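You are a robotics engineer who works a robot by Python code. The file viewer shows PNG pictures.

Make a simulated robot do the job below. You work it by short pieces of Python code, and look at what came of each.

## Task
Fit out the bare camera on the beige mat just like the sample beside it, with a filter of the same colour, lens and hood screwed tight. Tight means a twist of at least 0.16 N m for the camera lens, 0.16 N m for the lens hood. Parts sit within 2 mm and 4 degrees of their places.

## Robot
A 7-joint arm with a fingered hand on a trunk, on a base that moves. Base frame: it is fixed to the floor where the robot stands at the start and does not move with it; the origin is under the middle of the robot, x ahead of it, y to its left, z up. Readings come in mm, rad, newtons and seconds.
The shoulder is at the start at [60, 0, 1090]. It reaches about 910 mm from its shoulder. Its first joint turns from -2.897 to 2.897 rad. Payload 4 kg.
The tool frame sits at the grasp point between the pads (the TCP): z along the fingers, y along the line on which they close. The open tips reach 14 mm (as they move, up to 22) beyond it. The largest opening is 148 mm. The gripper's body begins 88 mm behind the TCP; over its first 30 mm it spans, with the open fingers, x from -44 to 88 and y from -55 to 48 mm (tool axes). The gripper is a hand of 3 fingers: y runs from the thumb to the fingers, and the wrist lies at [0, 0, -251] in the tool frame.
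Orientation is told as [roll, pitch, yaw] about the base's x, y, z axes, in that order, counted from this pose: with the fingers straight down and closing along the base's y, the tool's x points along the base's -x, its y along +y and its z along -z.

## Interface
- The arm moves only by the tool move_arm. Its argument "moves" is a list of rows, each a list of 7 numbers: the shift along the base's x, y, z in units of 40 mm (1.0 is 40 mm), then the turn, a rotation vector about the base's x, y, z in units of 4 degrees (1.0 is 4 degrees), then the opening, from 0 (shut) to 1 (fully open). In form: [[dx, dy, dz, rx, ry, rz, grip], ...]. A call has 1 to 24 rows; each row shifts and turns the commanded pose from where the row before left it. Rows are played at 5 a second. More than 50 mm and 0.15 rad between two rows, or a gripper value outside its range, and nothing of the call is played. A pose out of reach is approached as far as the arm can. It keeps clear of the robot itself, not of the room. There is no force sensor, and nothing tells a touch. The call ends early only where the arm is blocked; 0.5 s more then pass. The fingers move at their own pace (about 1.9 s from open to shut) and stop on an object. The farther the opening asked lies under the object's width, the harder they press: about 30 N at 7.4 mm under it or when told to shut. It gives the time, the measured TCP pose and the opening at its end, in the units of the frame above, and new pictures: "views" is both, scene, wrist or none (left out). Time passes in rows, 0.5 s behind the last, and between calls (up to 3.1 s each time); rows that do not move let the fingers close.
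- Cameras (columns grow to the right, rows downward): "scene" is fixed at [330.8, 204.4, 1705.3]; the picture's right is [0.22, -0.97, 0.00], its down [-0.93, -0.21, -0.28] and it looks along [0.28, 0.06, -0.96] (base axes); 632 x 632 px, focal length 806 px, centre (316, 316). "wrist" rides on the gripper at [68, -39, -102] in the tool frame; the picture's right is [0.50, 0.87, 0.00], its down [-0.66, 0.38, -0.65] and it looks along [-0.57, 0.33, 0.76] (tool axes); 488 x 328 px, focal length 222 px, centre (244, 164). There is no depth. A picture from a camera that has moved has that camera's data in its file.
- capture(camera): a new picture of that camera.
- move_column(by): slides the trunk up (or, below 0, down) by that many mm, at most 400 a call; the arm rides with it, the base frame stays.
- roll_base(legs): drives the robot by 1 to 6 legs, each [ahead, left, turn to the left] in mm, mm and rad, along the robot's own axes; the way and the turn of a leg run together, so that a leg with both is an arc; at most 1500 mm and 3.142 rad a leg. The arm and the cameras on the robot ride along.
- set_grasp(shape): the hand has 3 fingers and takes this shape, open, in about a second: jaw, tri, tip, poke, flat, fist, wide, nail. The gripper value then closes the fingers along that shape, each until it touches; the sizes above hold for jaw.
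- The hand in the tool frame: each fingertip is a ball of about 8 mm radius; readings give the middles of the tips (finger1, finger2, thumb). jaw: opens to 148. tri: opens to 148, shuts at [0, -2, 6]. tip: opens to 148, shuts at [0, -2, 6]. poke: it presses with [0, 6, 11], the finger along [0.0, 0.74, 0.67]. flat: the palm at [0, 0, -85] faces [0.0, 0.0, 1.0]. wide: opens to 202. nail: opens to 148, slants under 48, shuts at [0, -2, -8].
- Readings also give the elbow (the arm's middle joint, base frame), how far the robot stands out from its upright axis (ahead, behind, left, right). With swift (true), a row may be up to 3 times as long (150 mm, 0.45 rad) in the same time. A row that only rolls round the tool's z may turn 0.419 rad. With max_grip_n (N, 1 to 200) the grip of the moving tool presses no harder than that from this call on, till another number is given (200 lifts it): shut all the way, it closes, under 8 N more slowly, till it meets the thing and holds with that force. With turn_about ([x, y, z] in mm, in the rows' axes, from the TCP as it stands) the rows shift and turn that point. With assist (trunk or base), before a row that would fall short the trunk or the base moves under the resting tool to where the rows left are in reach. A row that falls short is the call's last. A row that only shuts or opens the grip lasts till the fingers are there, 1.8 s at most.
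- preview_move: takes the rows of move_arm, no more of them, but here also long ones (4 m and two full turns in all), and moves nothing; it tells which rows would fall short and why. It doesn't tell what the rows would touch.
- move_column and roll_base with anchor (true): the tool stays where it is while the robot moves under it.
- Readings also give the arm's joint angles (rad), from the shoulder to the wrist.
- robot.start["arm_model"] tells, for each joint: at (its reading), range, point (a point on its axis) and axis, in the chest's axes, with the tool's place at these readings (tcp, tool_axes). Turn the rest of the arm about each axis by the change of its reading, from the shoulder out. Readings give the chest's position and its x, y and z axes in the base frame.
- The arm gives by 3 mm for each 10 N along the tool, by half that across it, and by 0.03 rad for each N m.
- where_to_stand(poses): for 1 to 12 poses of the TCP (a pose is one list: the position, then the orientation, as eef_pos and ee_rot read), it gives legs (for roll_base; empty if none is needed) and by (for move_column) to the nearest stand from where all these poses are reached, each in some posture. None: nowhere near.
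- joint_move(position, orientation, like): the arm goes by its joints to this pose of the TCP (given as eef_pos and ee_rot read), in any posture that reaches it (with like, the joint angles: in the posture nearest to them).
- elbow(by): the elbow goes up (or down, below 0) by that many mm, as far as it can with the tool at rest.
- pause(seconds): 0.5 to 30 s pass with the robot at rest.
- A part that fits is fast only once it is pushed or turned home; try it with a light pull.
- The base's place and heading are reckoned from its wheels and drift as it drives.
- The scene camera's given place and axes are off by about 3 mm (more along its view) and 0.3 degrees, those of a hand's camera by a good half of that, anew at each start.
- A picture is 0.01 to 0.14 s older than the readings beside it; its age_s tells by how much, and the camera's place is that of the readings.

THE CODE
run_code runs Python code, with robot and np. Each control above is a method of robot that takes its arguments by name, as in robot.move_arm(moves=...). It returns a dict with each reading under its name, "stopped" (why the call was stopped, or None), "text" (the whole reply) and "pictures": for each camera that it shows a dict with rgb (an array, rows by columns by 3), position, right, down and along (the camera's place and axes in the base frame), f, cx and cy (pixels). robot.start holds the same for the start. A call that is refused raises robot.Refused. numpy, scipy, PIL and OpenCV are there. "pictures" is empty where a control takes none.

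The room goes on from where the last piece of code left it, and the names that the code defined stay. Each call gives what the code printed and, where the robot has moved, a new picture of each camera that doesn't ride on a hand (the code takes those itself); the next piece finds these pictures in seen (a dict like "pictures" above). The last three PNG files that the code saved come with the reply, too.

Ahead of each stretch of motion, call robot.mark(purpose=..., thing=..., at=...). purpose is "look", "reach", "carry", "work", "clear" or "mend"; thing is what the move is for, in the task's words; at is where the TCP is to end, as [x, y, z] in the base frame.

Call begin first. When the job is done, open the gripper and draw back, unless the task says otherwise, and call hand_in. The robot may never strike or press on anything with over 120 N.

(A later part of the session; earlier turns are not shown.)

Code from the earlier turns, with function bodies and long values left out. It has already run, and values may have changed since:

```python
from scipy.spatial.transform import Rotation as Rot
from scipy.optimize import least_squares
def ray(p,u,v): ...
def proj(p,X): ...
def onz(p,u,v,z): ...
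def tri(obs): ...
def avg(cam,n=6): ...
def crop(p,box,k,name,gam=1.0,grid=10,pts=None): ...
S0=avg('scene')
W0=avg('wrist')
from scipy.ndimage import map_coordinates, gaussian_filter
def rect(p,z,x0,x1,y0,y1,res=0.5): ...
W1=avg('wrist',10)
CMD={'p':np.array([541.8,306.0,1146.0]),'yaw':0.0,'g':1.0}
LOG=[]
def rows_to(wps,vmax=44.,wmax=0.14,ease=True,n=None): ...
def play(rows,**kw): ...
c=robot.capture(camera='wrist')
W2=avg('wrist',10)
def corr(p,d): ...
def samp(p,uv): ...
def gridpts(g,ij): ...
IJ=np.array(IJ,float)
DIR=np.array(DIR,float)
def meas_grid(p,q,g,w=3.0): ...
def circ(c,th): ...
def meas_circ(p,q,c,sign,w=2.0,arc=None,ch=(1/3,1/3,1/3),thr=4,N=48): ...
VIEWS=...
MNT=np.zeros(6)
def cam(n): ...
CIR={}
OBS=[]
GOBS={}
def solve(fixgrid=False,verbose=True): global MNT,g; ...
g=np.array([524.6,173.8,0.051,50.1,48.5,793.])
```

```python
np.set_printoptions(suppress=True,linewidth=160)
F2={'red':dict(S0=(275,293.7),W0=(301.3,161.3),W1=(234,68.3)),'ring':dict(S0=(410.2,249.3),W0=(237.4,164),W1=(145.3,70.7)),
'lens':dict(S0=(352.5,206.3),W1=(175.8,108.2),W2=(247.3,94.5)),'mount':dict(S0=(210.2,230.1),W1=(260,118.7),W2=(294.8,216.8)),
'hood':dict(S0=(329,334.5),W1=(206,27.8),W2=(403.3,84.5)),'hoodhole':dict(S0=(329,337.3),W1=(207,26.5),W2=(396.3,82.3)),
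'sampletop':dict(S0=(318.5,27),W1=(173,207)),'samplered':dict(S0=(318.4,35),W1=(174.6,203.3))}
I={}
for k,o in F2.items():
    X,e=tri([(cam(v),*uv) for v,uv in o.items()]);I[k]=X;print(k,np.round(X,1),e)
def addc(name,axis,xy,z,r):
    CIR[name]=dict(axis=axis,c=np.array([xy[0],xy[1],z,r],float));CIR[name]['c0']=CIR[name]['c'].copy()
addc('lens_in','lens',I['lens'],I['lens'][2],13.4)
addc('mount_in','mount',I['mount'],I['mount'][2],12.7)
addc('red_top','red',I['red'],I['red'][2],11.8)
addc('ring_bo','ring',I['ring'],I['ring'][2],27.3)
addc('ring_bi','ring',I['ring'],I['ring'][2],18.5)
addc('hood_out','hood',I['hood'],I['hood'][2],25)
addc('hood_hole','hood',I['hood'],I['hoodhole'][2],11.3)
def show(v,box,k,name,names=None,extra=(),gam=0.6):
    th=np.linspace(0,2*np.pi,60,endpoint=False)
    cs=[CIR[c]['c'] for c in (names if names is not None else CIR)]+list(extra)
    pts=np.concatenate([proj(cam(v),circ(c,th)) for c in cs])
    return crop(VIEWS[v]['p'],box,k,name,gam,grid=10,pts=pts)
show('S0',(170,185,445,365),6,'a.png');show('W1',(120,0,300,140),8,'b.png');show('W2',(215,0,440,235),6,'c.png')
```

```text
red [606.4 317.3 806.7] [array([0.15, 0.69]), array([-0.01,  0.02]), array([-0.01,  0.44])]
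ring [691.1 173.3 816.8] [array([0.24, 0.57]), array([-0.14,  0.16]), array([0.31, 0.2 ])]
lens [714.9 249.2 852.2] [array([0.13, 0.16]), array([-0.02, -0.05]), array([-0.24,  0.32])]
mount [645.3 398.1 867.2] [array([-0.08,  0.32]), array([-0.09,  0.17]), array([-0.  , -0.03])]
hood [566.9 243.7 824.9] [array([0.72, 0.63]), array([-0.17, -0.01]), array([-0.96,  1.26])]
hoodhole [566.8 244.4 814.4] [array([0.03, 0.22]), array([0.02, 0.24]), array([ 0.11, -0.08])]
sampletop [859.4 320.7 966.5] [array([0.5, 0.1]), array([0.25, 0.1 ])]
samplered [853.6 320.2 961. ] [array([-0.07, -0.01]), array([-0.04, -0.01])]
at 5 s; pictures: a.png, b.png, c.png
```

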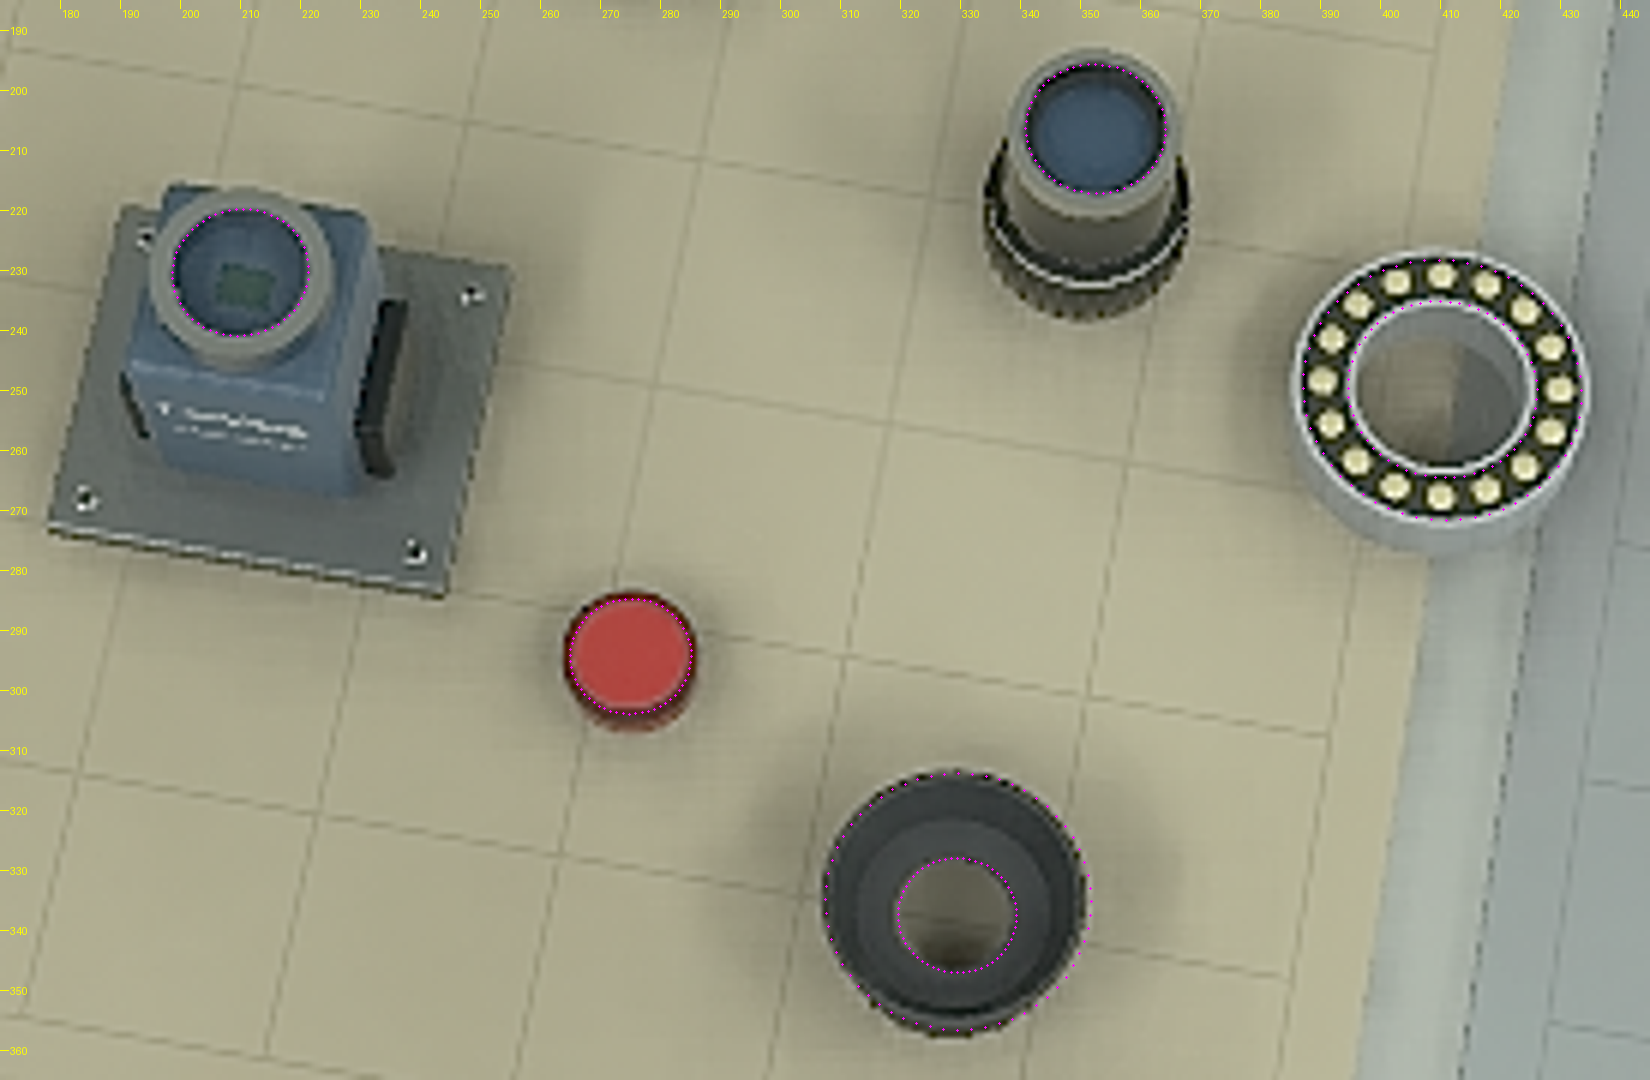

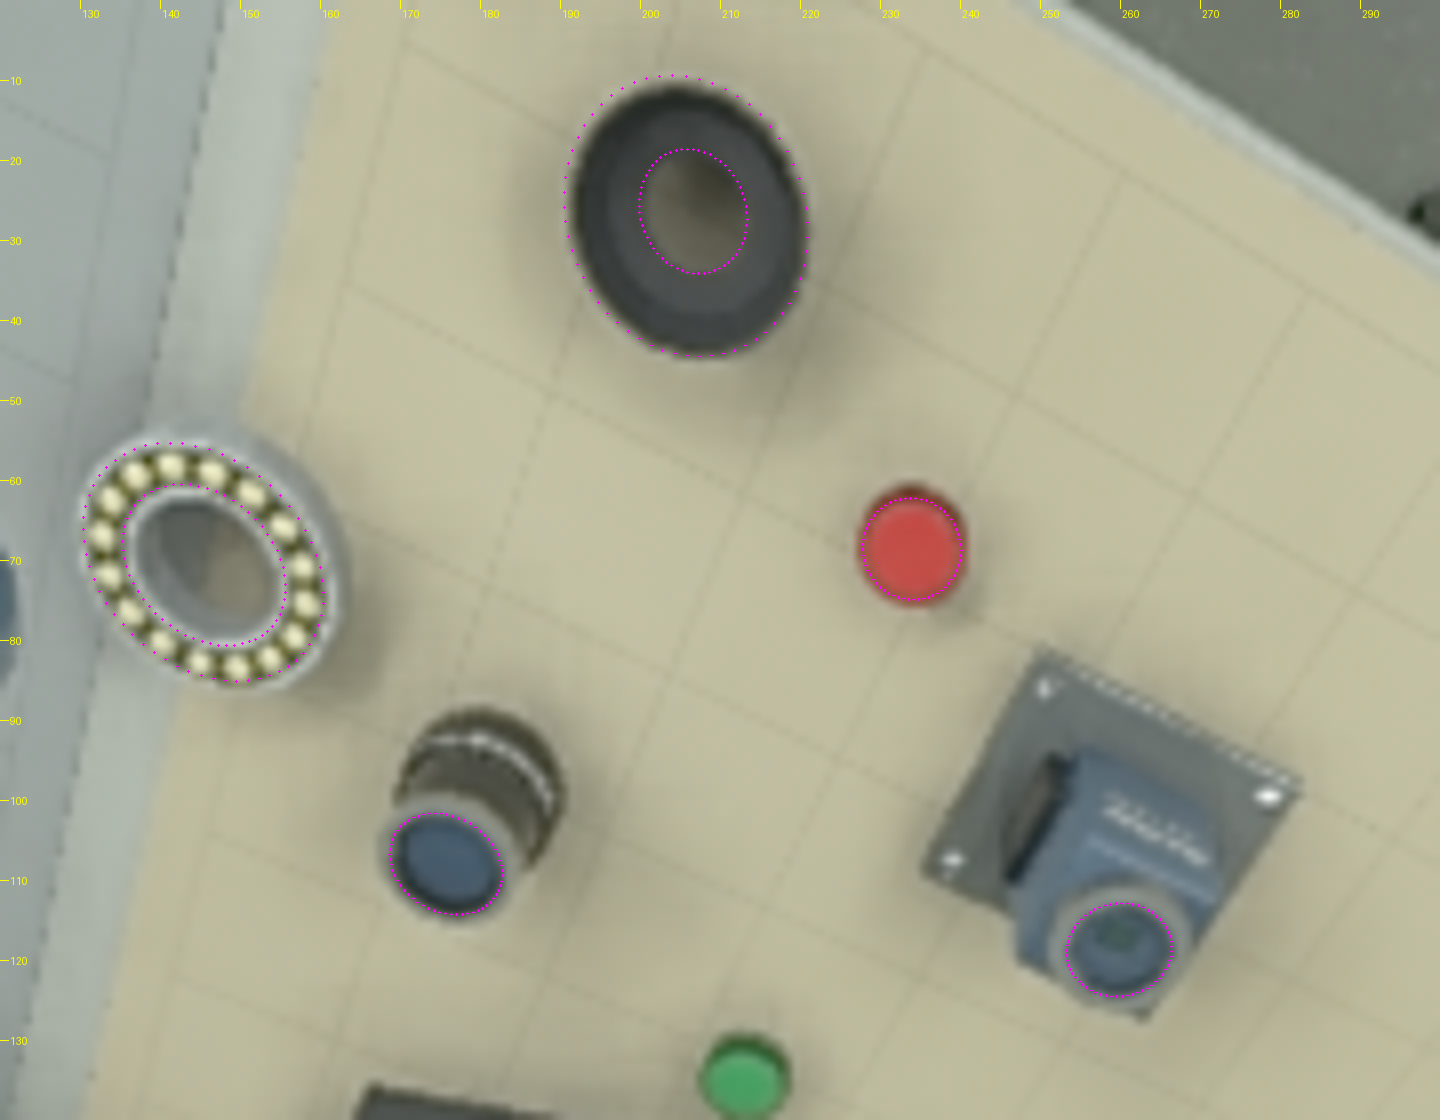

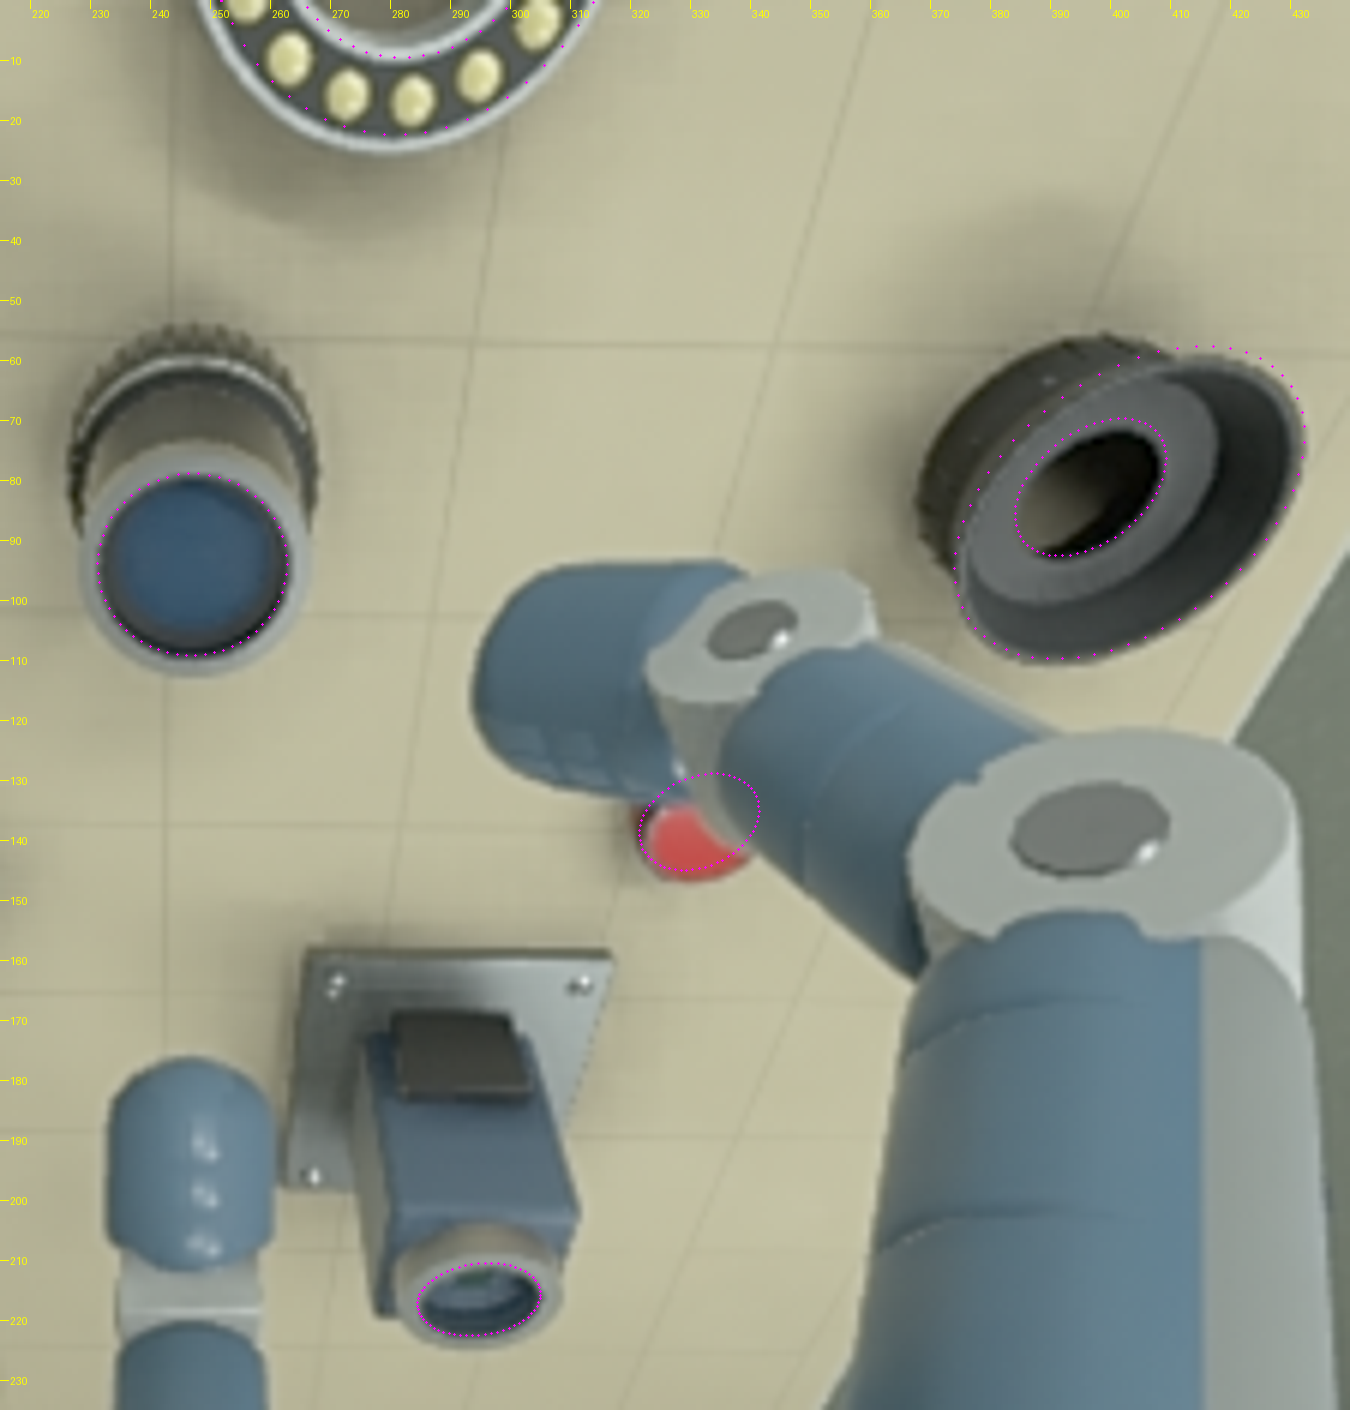

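```python
SPEC=[]
def spec(v,c,sign,arc=None,ch=(1/3,1/3,1/3),thr=4): SPEC.append((v,c,sign,arc,ch,thr))
def remeasure(w=1.5,grid=False):
    OBS.clear()
    if grid:
        for v in VIEWS: GOBS[v]=meas_grid(VIEWS[v]['p'],cam(v),g,2)
    for v,c,sign,arc,ch,thr in SPEC:
        m=meas_circ(VIEWS[v]['p'],cam(v),CIR[c]['c'],sign,w,arc,ch,thr)
        if m is not None: OBS.append((v,c,*m))
for v in ('S0','W1','W2'):
    spec(v,'lens_in',1);spec(v,'mount_in',1);spec(v,'hood_out',1,(180,110))
for v in ('S0','W1'): spec(v,'hood_hole',-1)
spec('W2','hood_hole',1,(180,120))
for v in ('S0','W2'):
    spec(v,'ring_bo',1);spec(v,'ring_bi',-1)
addc('red_out','red',I['red'],808,13);del CIR['red_top']
for v in ('S0','W1','W0'): spec(v,'red_out',1,(180,90),(0,1,0))
spec('W2','red_out',1,(150,40),(0,1,0))
addc('red_bot','red',I['red'],799.2,13)
for v in ('S0','W1','W0'): spec(v,'red_bot',1,(0,80),(0,1,0))
addc('lens_out','lens',I['lens'],852,16.2)
for v in ('S0','W1','W2'): spec(v,'lens_out',1,(180,70),(1,0,-0.6),2)
addc('ring_out','ring',I['ring'],817,29.2)
spec('W2','ring_out',-1,None,(0,0,1));spec('S0','ring_out',-1,(180,80),(0,0,1))
addc('hood_floor','hood',I['hood'],814.5,18.3)
spec('W2','hood_floor',-1,(180,110));spec('S0','hood_floor',-1,None,thr=2)
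for w in (2.5,1.5,1.2):
    remeasure(w);solve(verbose=w<1.3)
L=CIR['lens_in']['c']
ex=[[L[0],L[1],z,r] for z,r in ((822,19.6),(806,19.8),(846,16.2))]
show('S0',(320,185,385,250),16,'a.png',['lens_in','lens_out'],ex);show('W2',(212,45,282,120),14,'b.png',['lens_in','lens_out'],ex);show('W0',(235,160,285,205),20,'c.png',['lens_in','lens_out'],ex)
```

```text
grid [522.732 176.857   0.043  49.661  47.928 798.854] mount [-1.514  -0.7692 -0.7676 -0.0039 -0.001  -0.0012]
  S0 [-2.47  0.85  2.03] [0.0011 0.0012 0.0071]
  W0 [ 2.1  -1.66 -0.43] [-0.0038 -0.0005 -0.0006]
  W1 [-0.06 -0.36 -0.07] [-0.001   0.001  -0.0004]
  W2 [-0.34  0.24 -0.09] [ 0.0002 -0.0013  0.    ]
  lens_in [714.82 249.33 852.65  13.65] h 53.8
  mount_in [645.21 398.25 867.72  12.62] h 68.87
  ring_bo [692.19 173.71 815.75  27.61] h 16.89
  ring_bi [692.19 173.71 815.61  18.63] h 16.75
  hood_out [566.94 244.8  825.49  25.02] h 26.64
  hood_hole [566.94 244.8  814.25  11.01] h 15.39
  red_out [605.81 317.36 809.37  13.23] h 10.51
  red_bot [605.81 317.36 800.22  12.7 ] h 1.37
  lens_out [714.82 249.33 853.02  13.54] h 54.17
  ring_out [692.19 173.71 815.89  29.11] h 17.03
  hood_floor [566.94 244.8  814.95  18.54] h 16.1
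{'gS0': (789, 0.05), 'gW0': (299, 0.08), 'gW1': (671, 0.06), 'gW2': (438, 0.08), 'lens_in@S0': (48, 0.08), 'mount_in@S0': (48, 0.16), 'hood_out@S0': (29, 0.11), 'lens_in@W1': (48, 0.14), 'mount_in@W1': (48, 0.13), 'hood_out@W1': (29, 0.12), 'lens_in@W2': (48, 0.06), 'mount_in@W2': (48, 0.12), 'hood_out@W2': (29, 0.09), 'hood_hole@S0': (38, 0.12), 'hood_hole@W1': (31, 0.14), 'hood_hole@W2': (33, 0.09), 'ring_bo@S0': (48, 0.06), 'ring_bi@S0': (48, 0.05), 'ring_bo@W2': (16, 0.04), 'ring_bi@W2': (11, 0.03), 'red_out@S0': (25, 0.05), 'red_out@W1': (25, 0.07), 'red_out@W0': (25, 0.11), 'red_out@W2': (11, 0.16), 'red_bot@S0': (21, 0.34), 'red_bot@W1': (21, 0.1), 'red_bot@W0': (21, 0.09), 'lens_out@S0': (19, 0.06), 'lens_out@W1': (19, 0.25), 'lens_out@W2': (19, 0.09), 'ring_out@W2': (16, 0.04), 'ring_out@S0': (21, 0.06), 'hood_floor@W2': (29, 0.07), 'hood_floor@S0': (48, 0.08)}
at 5 s; pictures: a.png, b.png, c.png
```

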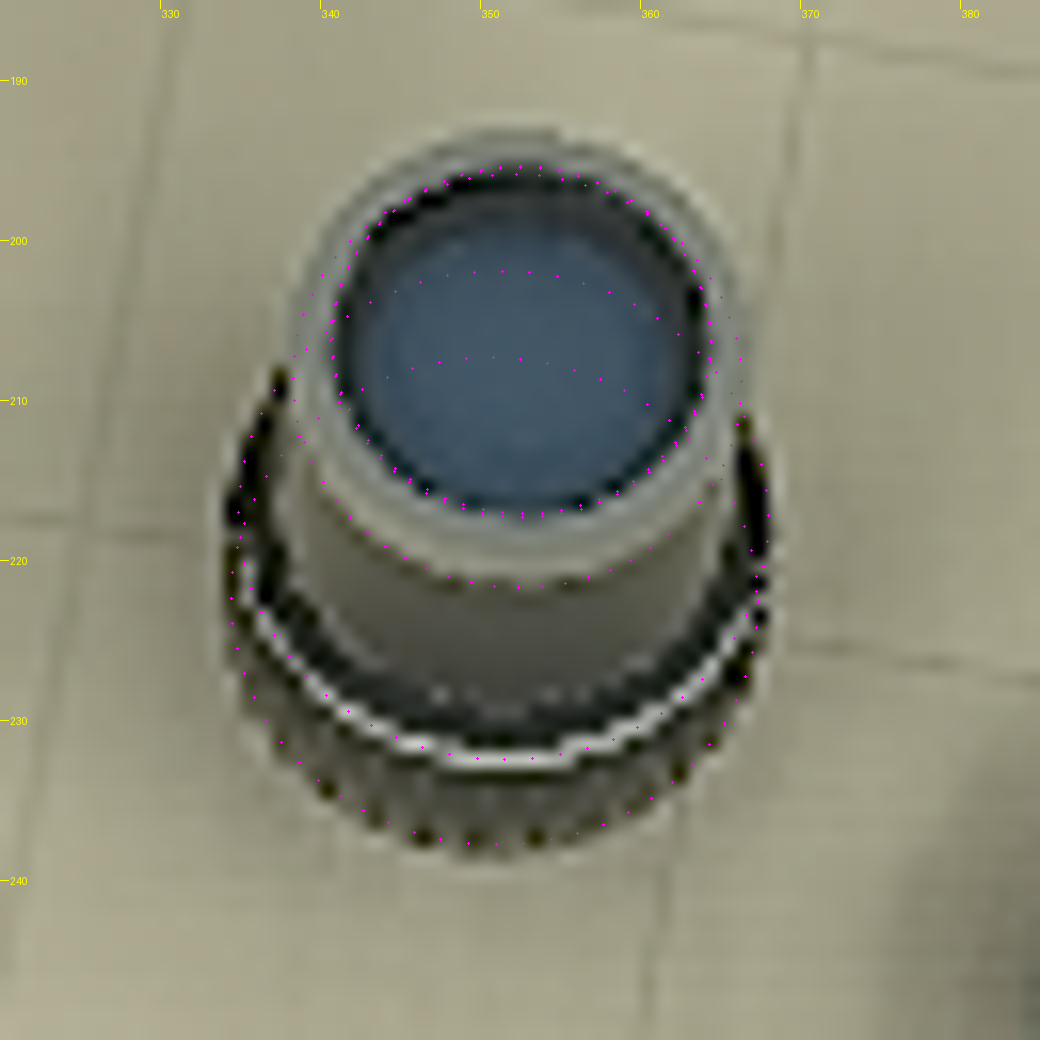

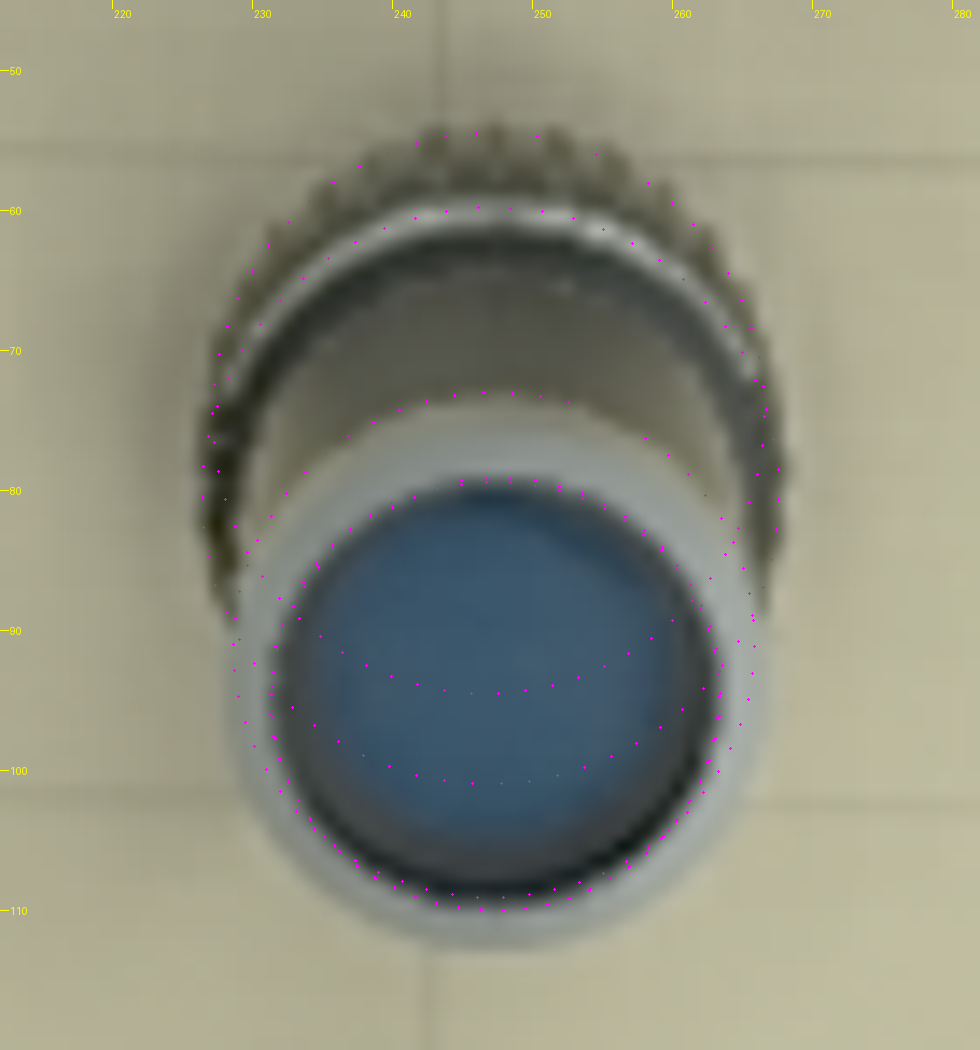

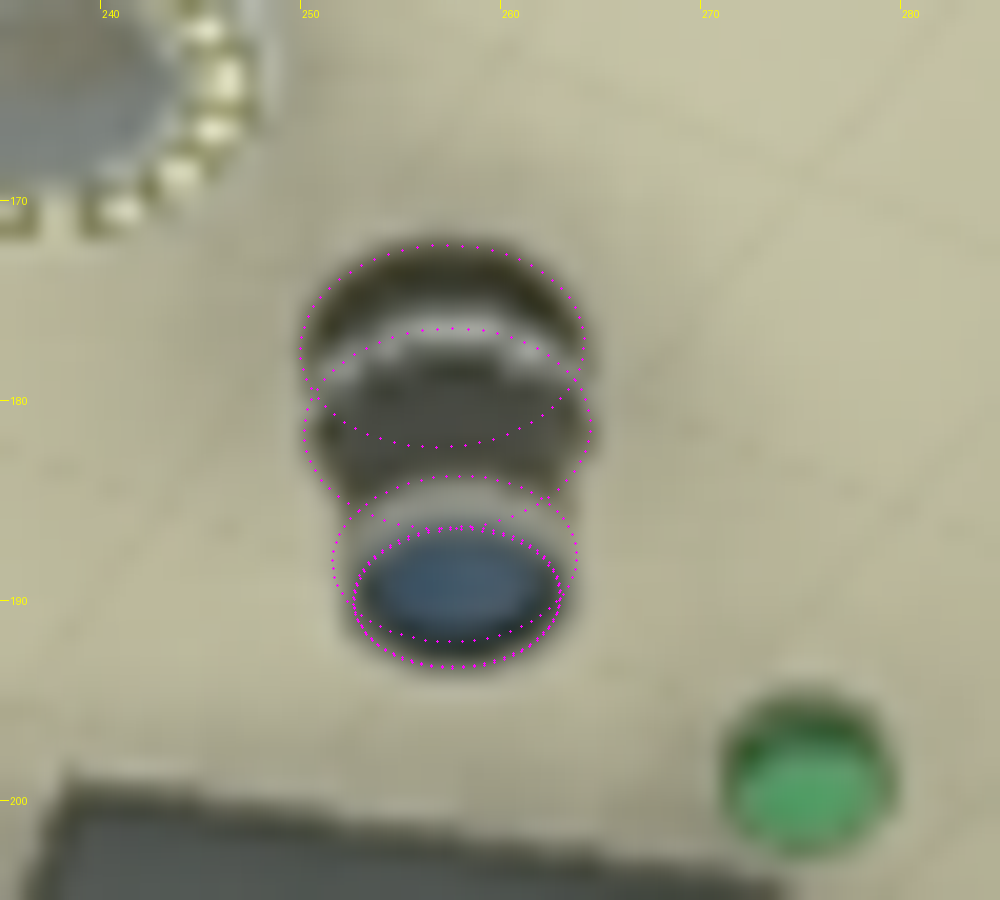

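```python
SPEC[:]=[s for s in SPEC if s[1]!='lens_out'];del CIR['lens_out'];OBS[:]=[o for o in OBS if o[1]!='lens_out']
robot.mark(purpose="reach",thing="camera lens",at=[715,249.8,821])
rows=rows_to([(715,249.8,880,1.2,70),(715,249.8,821,1.2,68)],vmax=30)
r=play(rows)
W3=avg('wrist',8)
crop(W3,(0,0,488,328),3,'w.png',0.7,grid=50)
```

```text
t 6.2 stopped None | cmd [715.  249.8 821. ] 1.2 gap 68.0
  pos [713.7, 250.4, 820.6] d [-1.3  0.6 -0.4] rot [-0.001, -0.002, 1.2] gap 67.1 tips [[36.2, 21.0, 6.7], [-36.4, 22.1, 5.4], [-0.2, -42.4, 5.3]]
  q [0.091, 0.883, 0.096, 1.478, -0.103, 0.785, -2.726] chest [117.0, 262.8, 1089.4]
noise 2.0253074713631483
at 6 s; pictures: scene, w.png
```

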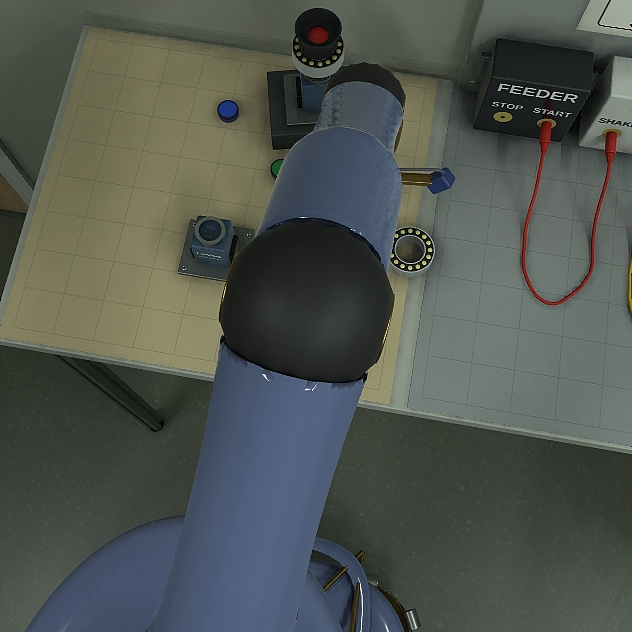

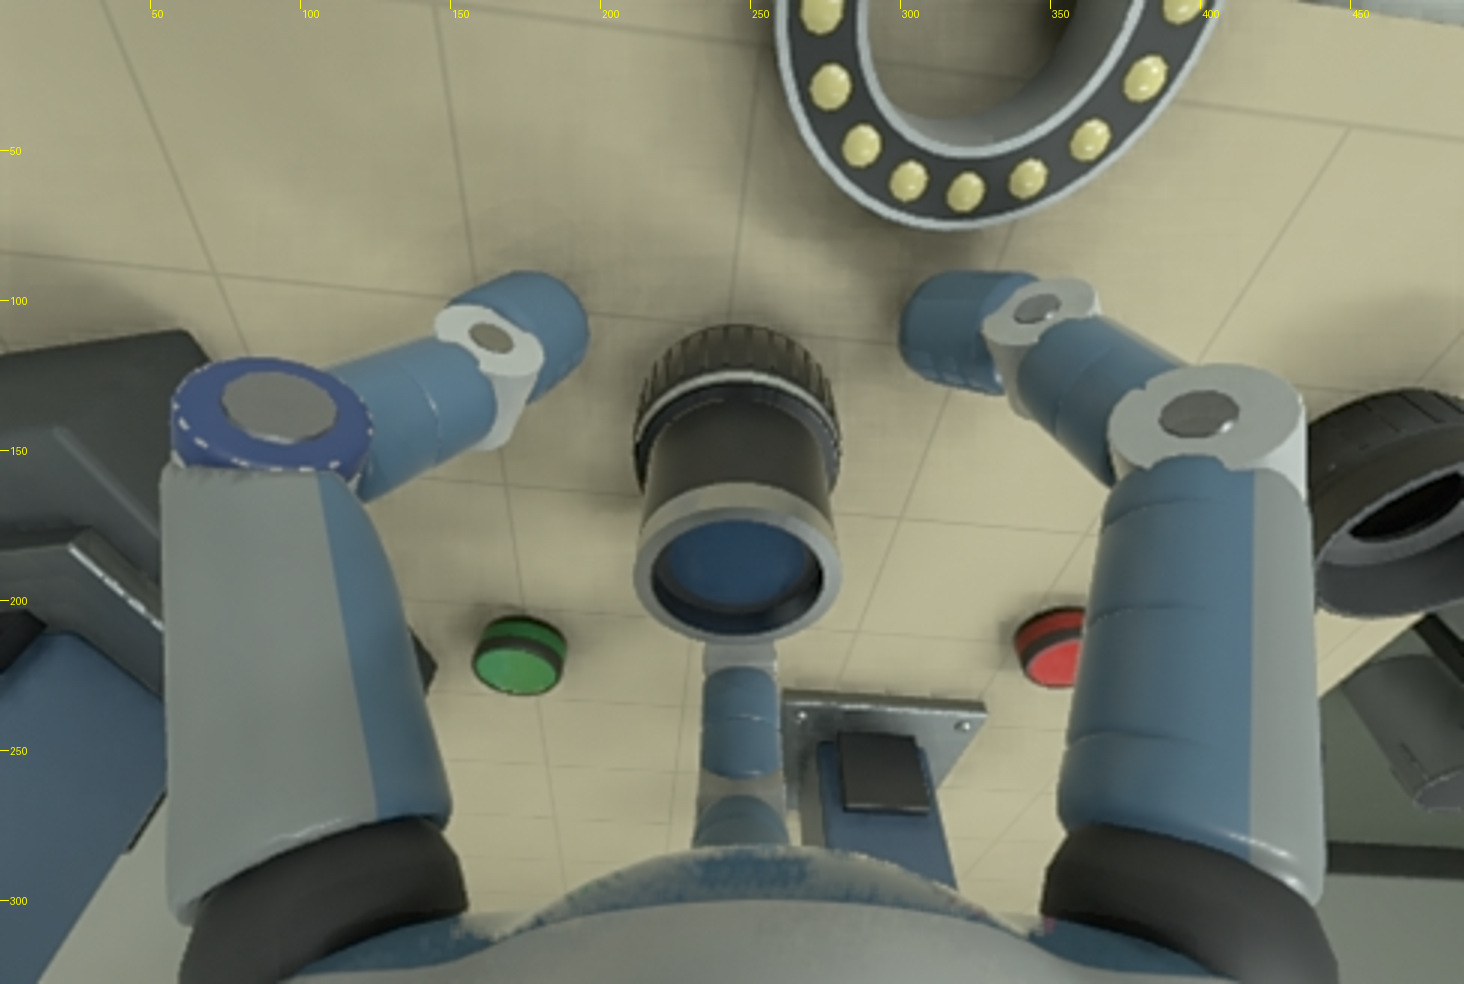

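```python
def addview(n,p,w=4):
    VIEWS[n]=dict(p=p,w=True,sd=(0.7,0.002),d=np.zeros(6))
    for ww in (w,2.5,2):
        m=meas_grid(p,cam(n),g,ww)
        if m is None: print('no grid');break
        def res(d):
            q=corr(p,d+MNT);a=((proj(q,gridpts(g,IJ[m[0]]))-m[1])*m[2]).sum(1)/0.3
            return np.r_[np.sign(a)*np.sqrt(np.log1p(a*a)),d[:3]/0.7,d[3:]/0.002]
        s=least_squares(res,VIEWS[n]['d'],x_scale=[1,1,1,.003,.003,.003]);VIEWS[n]['d']=s.x
    GOBS[n]=m;VIEWS[n]['cmd']=dict(CMD);VIEWS[n]['read']=LOG[-1][1]
    if m is not None: print(n,'grid pts',len(m[0]),'med',round(np.median(np.abs(s.fun[:-6]))*0.3,3),'d',np.round(s.x[:3],2),np.round(s.x[3:],4))
addview('W3',W3)
spec('W3','lens_in',1);spec('W3','ring_bo',1);spec('W3','ring_bi',-1);spec('W3','ring_out',-1,None,(0,0,1))
addc('lens_out','lens',CIR['lens_in']['c'],852.7,16.3);spec('W3','lens_out',1,[(110,30),(-110,30)],(1,0,-1),2);spec('W2','lens_out',1,(180,100),(1,0,-1),2)
for w in (2,1.2):
    remeasure(w);solve(verbose=w<1.3)
# camera -> tool (nominal)
ca,sa=np.cos(np.radians(-30)),np.sin(np.radians(-30))
tilt=np.arcsin(0.654)
CR=np.array([0.5,0.8660,0]);CA=np.array([-ca*np.sin(tilt),-sa*np.sin(tilt),np.cos(tilt)]);CD=np.cross(CA,CR)
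CP=np.array([67.9,-39.2,-102.]);print(CR,CD,CA)
def toolpose(n):
    """tool pose (position, axes) from the grid-corrected view"""
    q=corr(VIEWS[n]['p'],VIEWS[n]['d'])
    Rw=np.stack([q['right'],q['down'],q['along']],1)@np.stack([CR,CD,CA])
    return q['position']-Rw@CP,Rw
def tp(n):
    t,Rw=toolpose(n);print(n,'tcp',np.round(t,2),'z axis',np.round(Rw[:,2],4),'yaw',round(np.arctan2(-Rw[0,1],Rw[1,1]),4))
for n in ('W0','W1','W2','W3'): tp(n)
L=CIR['lens_in']['c']
ex=[[L[0],L[1],z,r] for z,r in ((823,19.6),(805,19.8),(846,16.3),(847,13.6))]
show('W3',(200,100,295,222),10,'a.png',['lens_in','lens_out'],ex)
crop(W3,(145,195,205,240),16,'b.png',0.6)
```

```text
W3 grid pts 219 med 0.084 d [-0.19 -0.37  0.63] [-0.0004 -0.0007 -0.0013]
grid [522.86  177.143   0.043  49.572  47.857 799.393] mount [-1.411  -0.587  -0.4622 -0.004  -0.0013 -0.0016]
  S0 [-2.4   0.28  3.  ] [0.0007 0.001  0.0072]
  W0 [ 2.24 -1.49 -0.15] [-0.0037 -0.0001 -0.0001]
  W1 [-0.12 -0.29 -0.07] [-0.0006  0.0013 -0.    ]
  W2 [-0.19  0.36 -0.28] [ 0.0002 -0.0012  0.0004]
  W3 [-0.06 -0.14  0.25] [-0.0005 -0.0006 -0.0011]
  lens_in [714.55 249.47 853.24  13.67] h 53.85
  mount_in [645.17 398.18 868.16  12.59] h 68.76
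  ring_bo [691.99 174.02 816.48  27.62] h 17.09
  ring_bi [691.99 174.02 816.35  18.55] h 16.96
  hood_out [567.01 244.99 826.    24.97] h 26.61
  hood_hole [567.01 244.99 814.77  10.99] h 15.38
  red_out [605.81 317.43 809.89  13.21] h 10.49
  red_bot [605.81 317.43 800.75  12.68] h 1.35
  ring_out [691.99 174.02 816.02  29.12] h 16.62
  hood_floor [567.01 244.99 815.47  18.51] h 16.08
  lens_out [714.55 249.47 853.14  16.46] h 53.75
{'gS0': (789, 0.05), 'gW0': (299, 0.08), 'gW1': (671, 0.07), 'gW2': (438, 0.08), 'gW3': (219, 0.07), 'lens_in@S0': (48, 0.09), 'mount_in@S0': (48, 0.15), 'hood_out@S0': (29, 0.11), 'lens_in@W1': (48, 0.17), 'mount_in@W1': (48, 0.11), 'hood_out@W1': (29, 0.11), 'lens_in@W2': (48, 0.08), 'mount_in@W2': (48, 0.11), 'hood_out@W2': (29, 0.1), 'hood_hole@S0': (38, 0.12), 'hood_hole@W1': (31, 0.14), 'hood_hole@W2': (33, 0.09), 'ring_bo@S0': (48, 0.09), 'ring_bi@S0': (48, 0.05), 'ring_bo@W2': (16, 0.12), 'ring_bi@W2': (11, 0.03), 'red_out@S0': (25, 0.05), 'red_out@W1': (25, 0.07), 'red_out@W0': (25, 0.11), 'red_out@W2': (11, 0.16), 'red_bot@S0': (21, 0.34), 'red_bot@W1': (21, 0.11), 'red_bot@W0': (21, 0.09), 'ring_out@W2': (16, 0.06), 'ring_out@S0': (21, 0.09), 'hood_floor@W2': (29, 0.07), 'hood_floor@S0': (48, 0.08), 'lens_in@W3': (48, 0.07), 'ring_bo@W3': (23, 0.11), 'ring_bi@W3': (23, 0.07), 'ring_out@W3': (23, 0.09), 'lens_out@W3': (16, 0.04), 'lens_out@W2': (27, 0.06)}
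[0.5   0.866 0.   ] [-0.65512428  0.37824727 -0.65398561] [-0.56638061  0.327       0.75649455]
W0 tcp [ 423.31   41.98 1144.96] z axis [ 0.0027  0.0009 -1.    ] yaw -0.0006
W1 tcp [ 541.77  304.78 1146.31] z axis [-0.0005 -0.0006 -1.    ] yaw 0.0027
W2 tcp [715.8  249.23 930.89] z axis [-0.0009  0.0006 -1.    ] yaw 1.1033
W3 tcp [714.01 248.71 821.04] z axis [ 0.0006  0.0017 -1.    ] yaw 1.201
at 6 s; pictures: a.png, b.png
```

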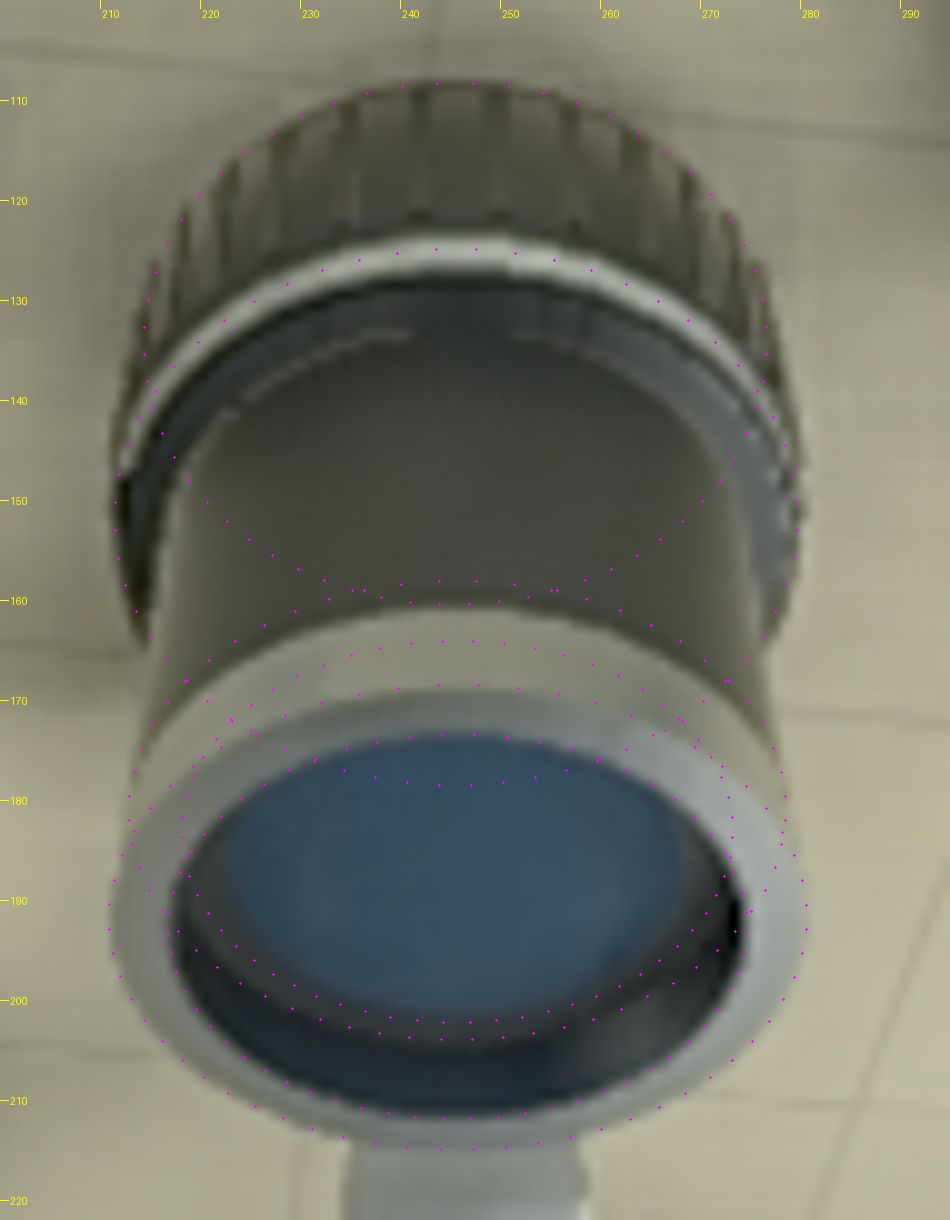

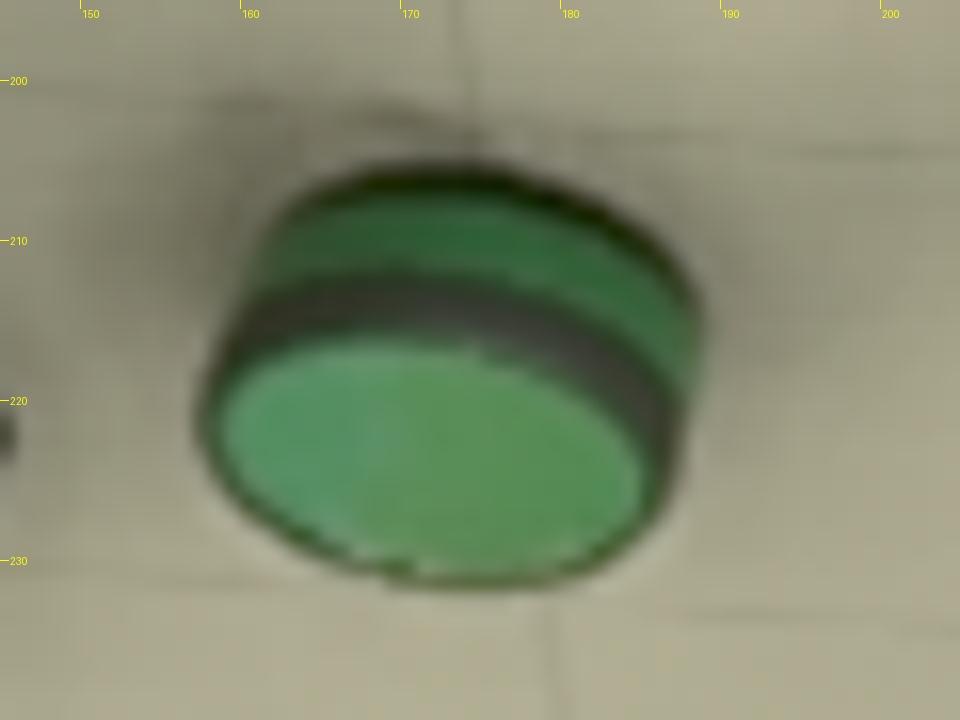

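```python
r=play([[0,0,0,0,0,0,0]],max_grip_n=14)
W4=avg('wrist',8);addview('W4',W4);tp('W4')
crop(W4,(120,60,370,260),6,'w.png',0.7,grid=10)
```

```text
t 8.5 stopped None | cmd [715.  249.8 821. ] 1.2 gap 0.0
  pos [712.9, 250.2, 820.7] d [-2.1  0.4 -0.3] rot [-0.001, -0.002, 1.2] gap 34.5 tips [[20.1, 11.3, 6.1], [-20.6, 11.7, 6.3], [0.1, -25.8, 5.8]]
  q [0.091, 0.881, 0.096, 1.478, -0.103, 0.785, -2.726] chest [117.0, 262.7, 1089.4]
noise 4.970205239932808
W4 grid pts 221 med 0.079 d [-0.58 -0.62 -0.06] [-0.001  -0.0009  0.0002]
W4 tcp [714.08 248.63 821.95] z axis [ 0.0014  0.0016 -1.    ] yaw 1.201
at 8 s; pictures: scene, w.png
```

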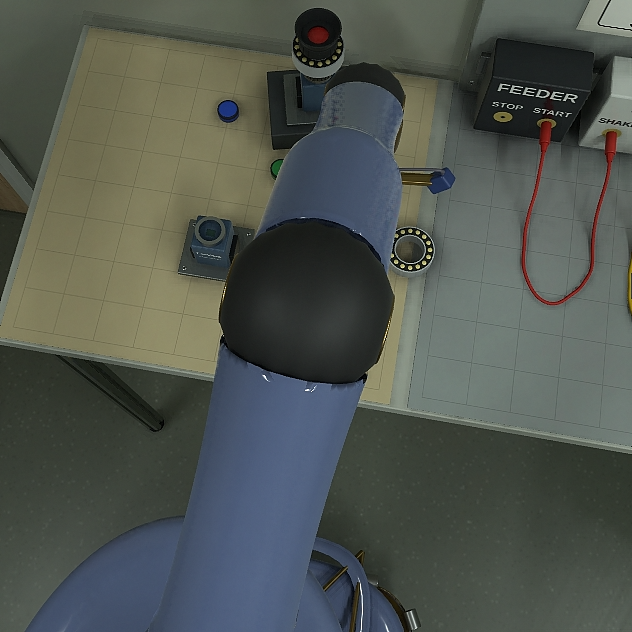

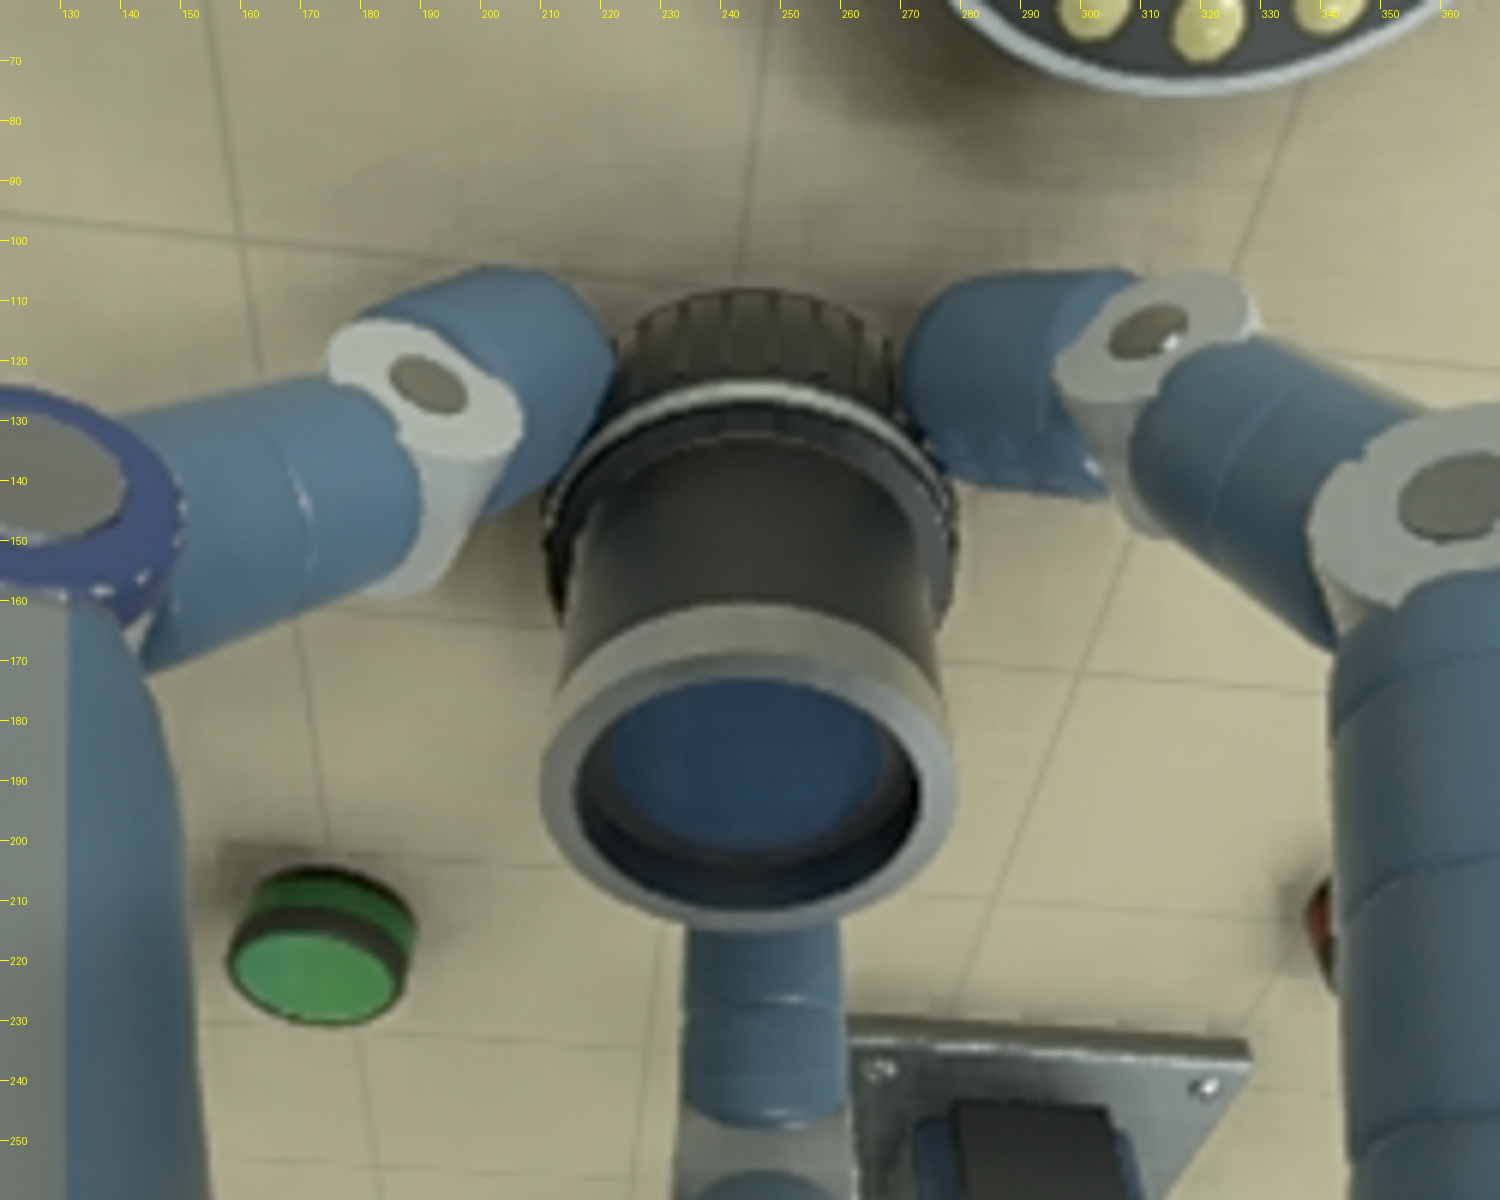

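```python
robot.mark(purpose="carry",thing="camera lens",at=[645.6,398.5,906])
rows=rows_to([(714,252,850,1.2,0),(700,282,895,1.28,0),(665,356,915,1.43,0),(645.6,398.5,906,1.5,0)],vmax=32)
print(len(rows),robot.preview_move(moves=rows)['text'])
r=play(rows)
W5=avg('wrist',8);addview('W5',W5);tp('W5')
show('W5',(150,40,340,230),7,'w.png',['mount_in'])
```

```text
9 every row is in reach
fingertips at the last pose, as now bent (base frame): [[632.0, 380.0, 899.0], [635.0, 421.0, 899.0], [672.0, 398.0, 899.0]]
t 10.7 stopped None | cmd [645.6 398.5 906. ] 1.5 gap 0.0
  pos [646.1, 397.7, 902.4] d [ 0.5 -0.8 -3.6] rot [-0.004, -0.002, 1.5] gap 34.2 tips [[20.1, 11.3, 6.1], [-20.6, 11.7, 6.3], [-0.9, -25.1, 6.1]]
  q [-0.131, 0.618, 0.197, 1.695, -0.148, 0.84, -2.677] chest [116.2, 263.3, 1089.8]
noise 1.7690444352404795
W5 grid pts 271 med 0.056 d [-1.23 -0.82  0.06] [ 0.0007 -0.0014 -0.0018]
W5 tcp [646.96 397.22 904.54] z axis [ 0.004  0.005 -1.   ] yaw 1.5002
at 11 s; pictures: scene, w.png
```

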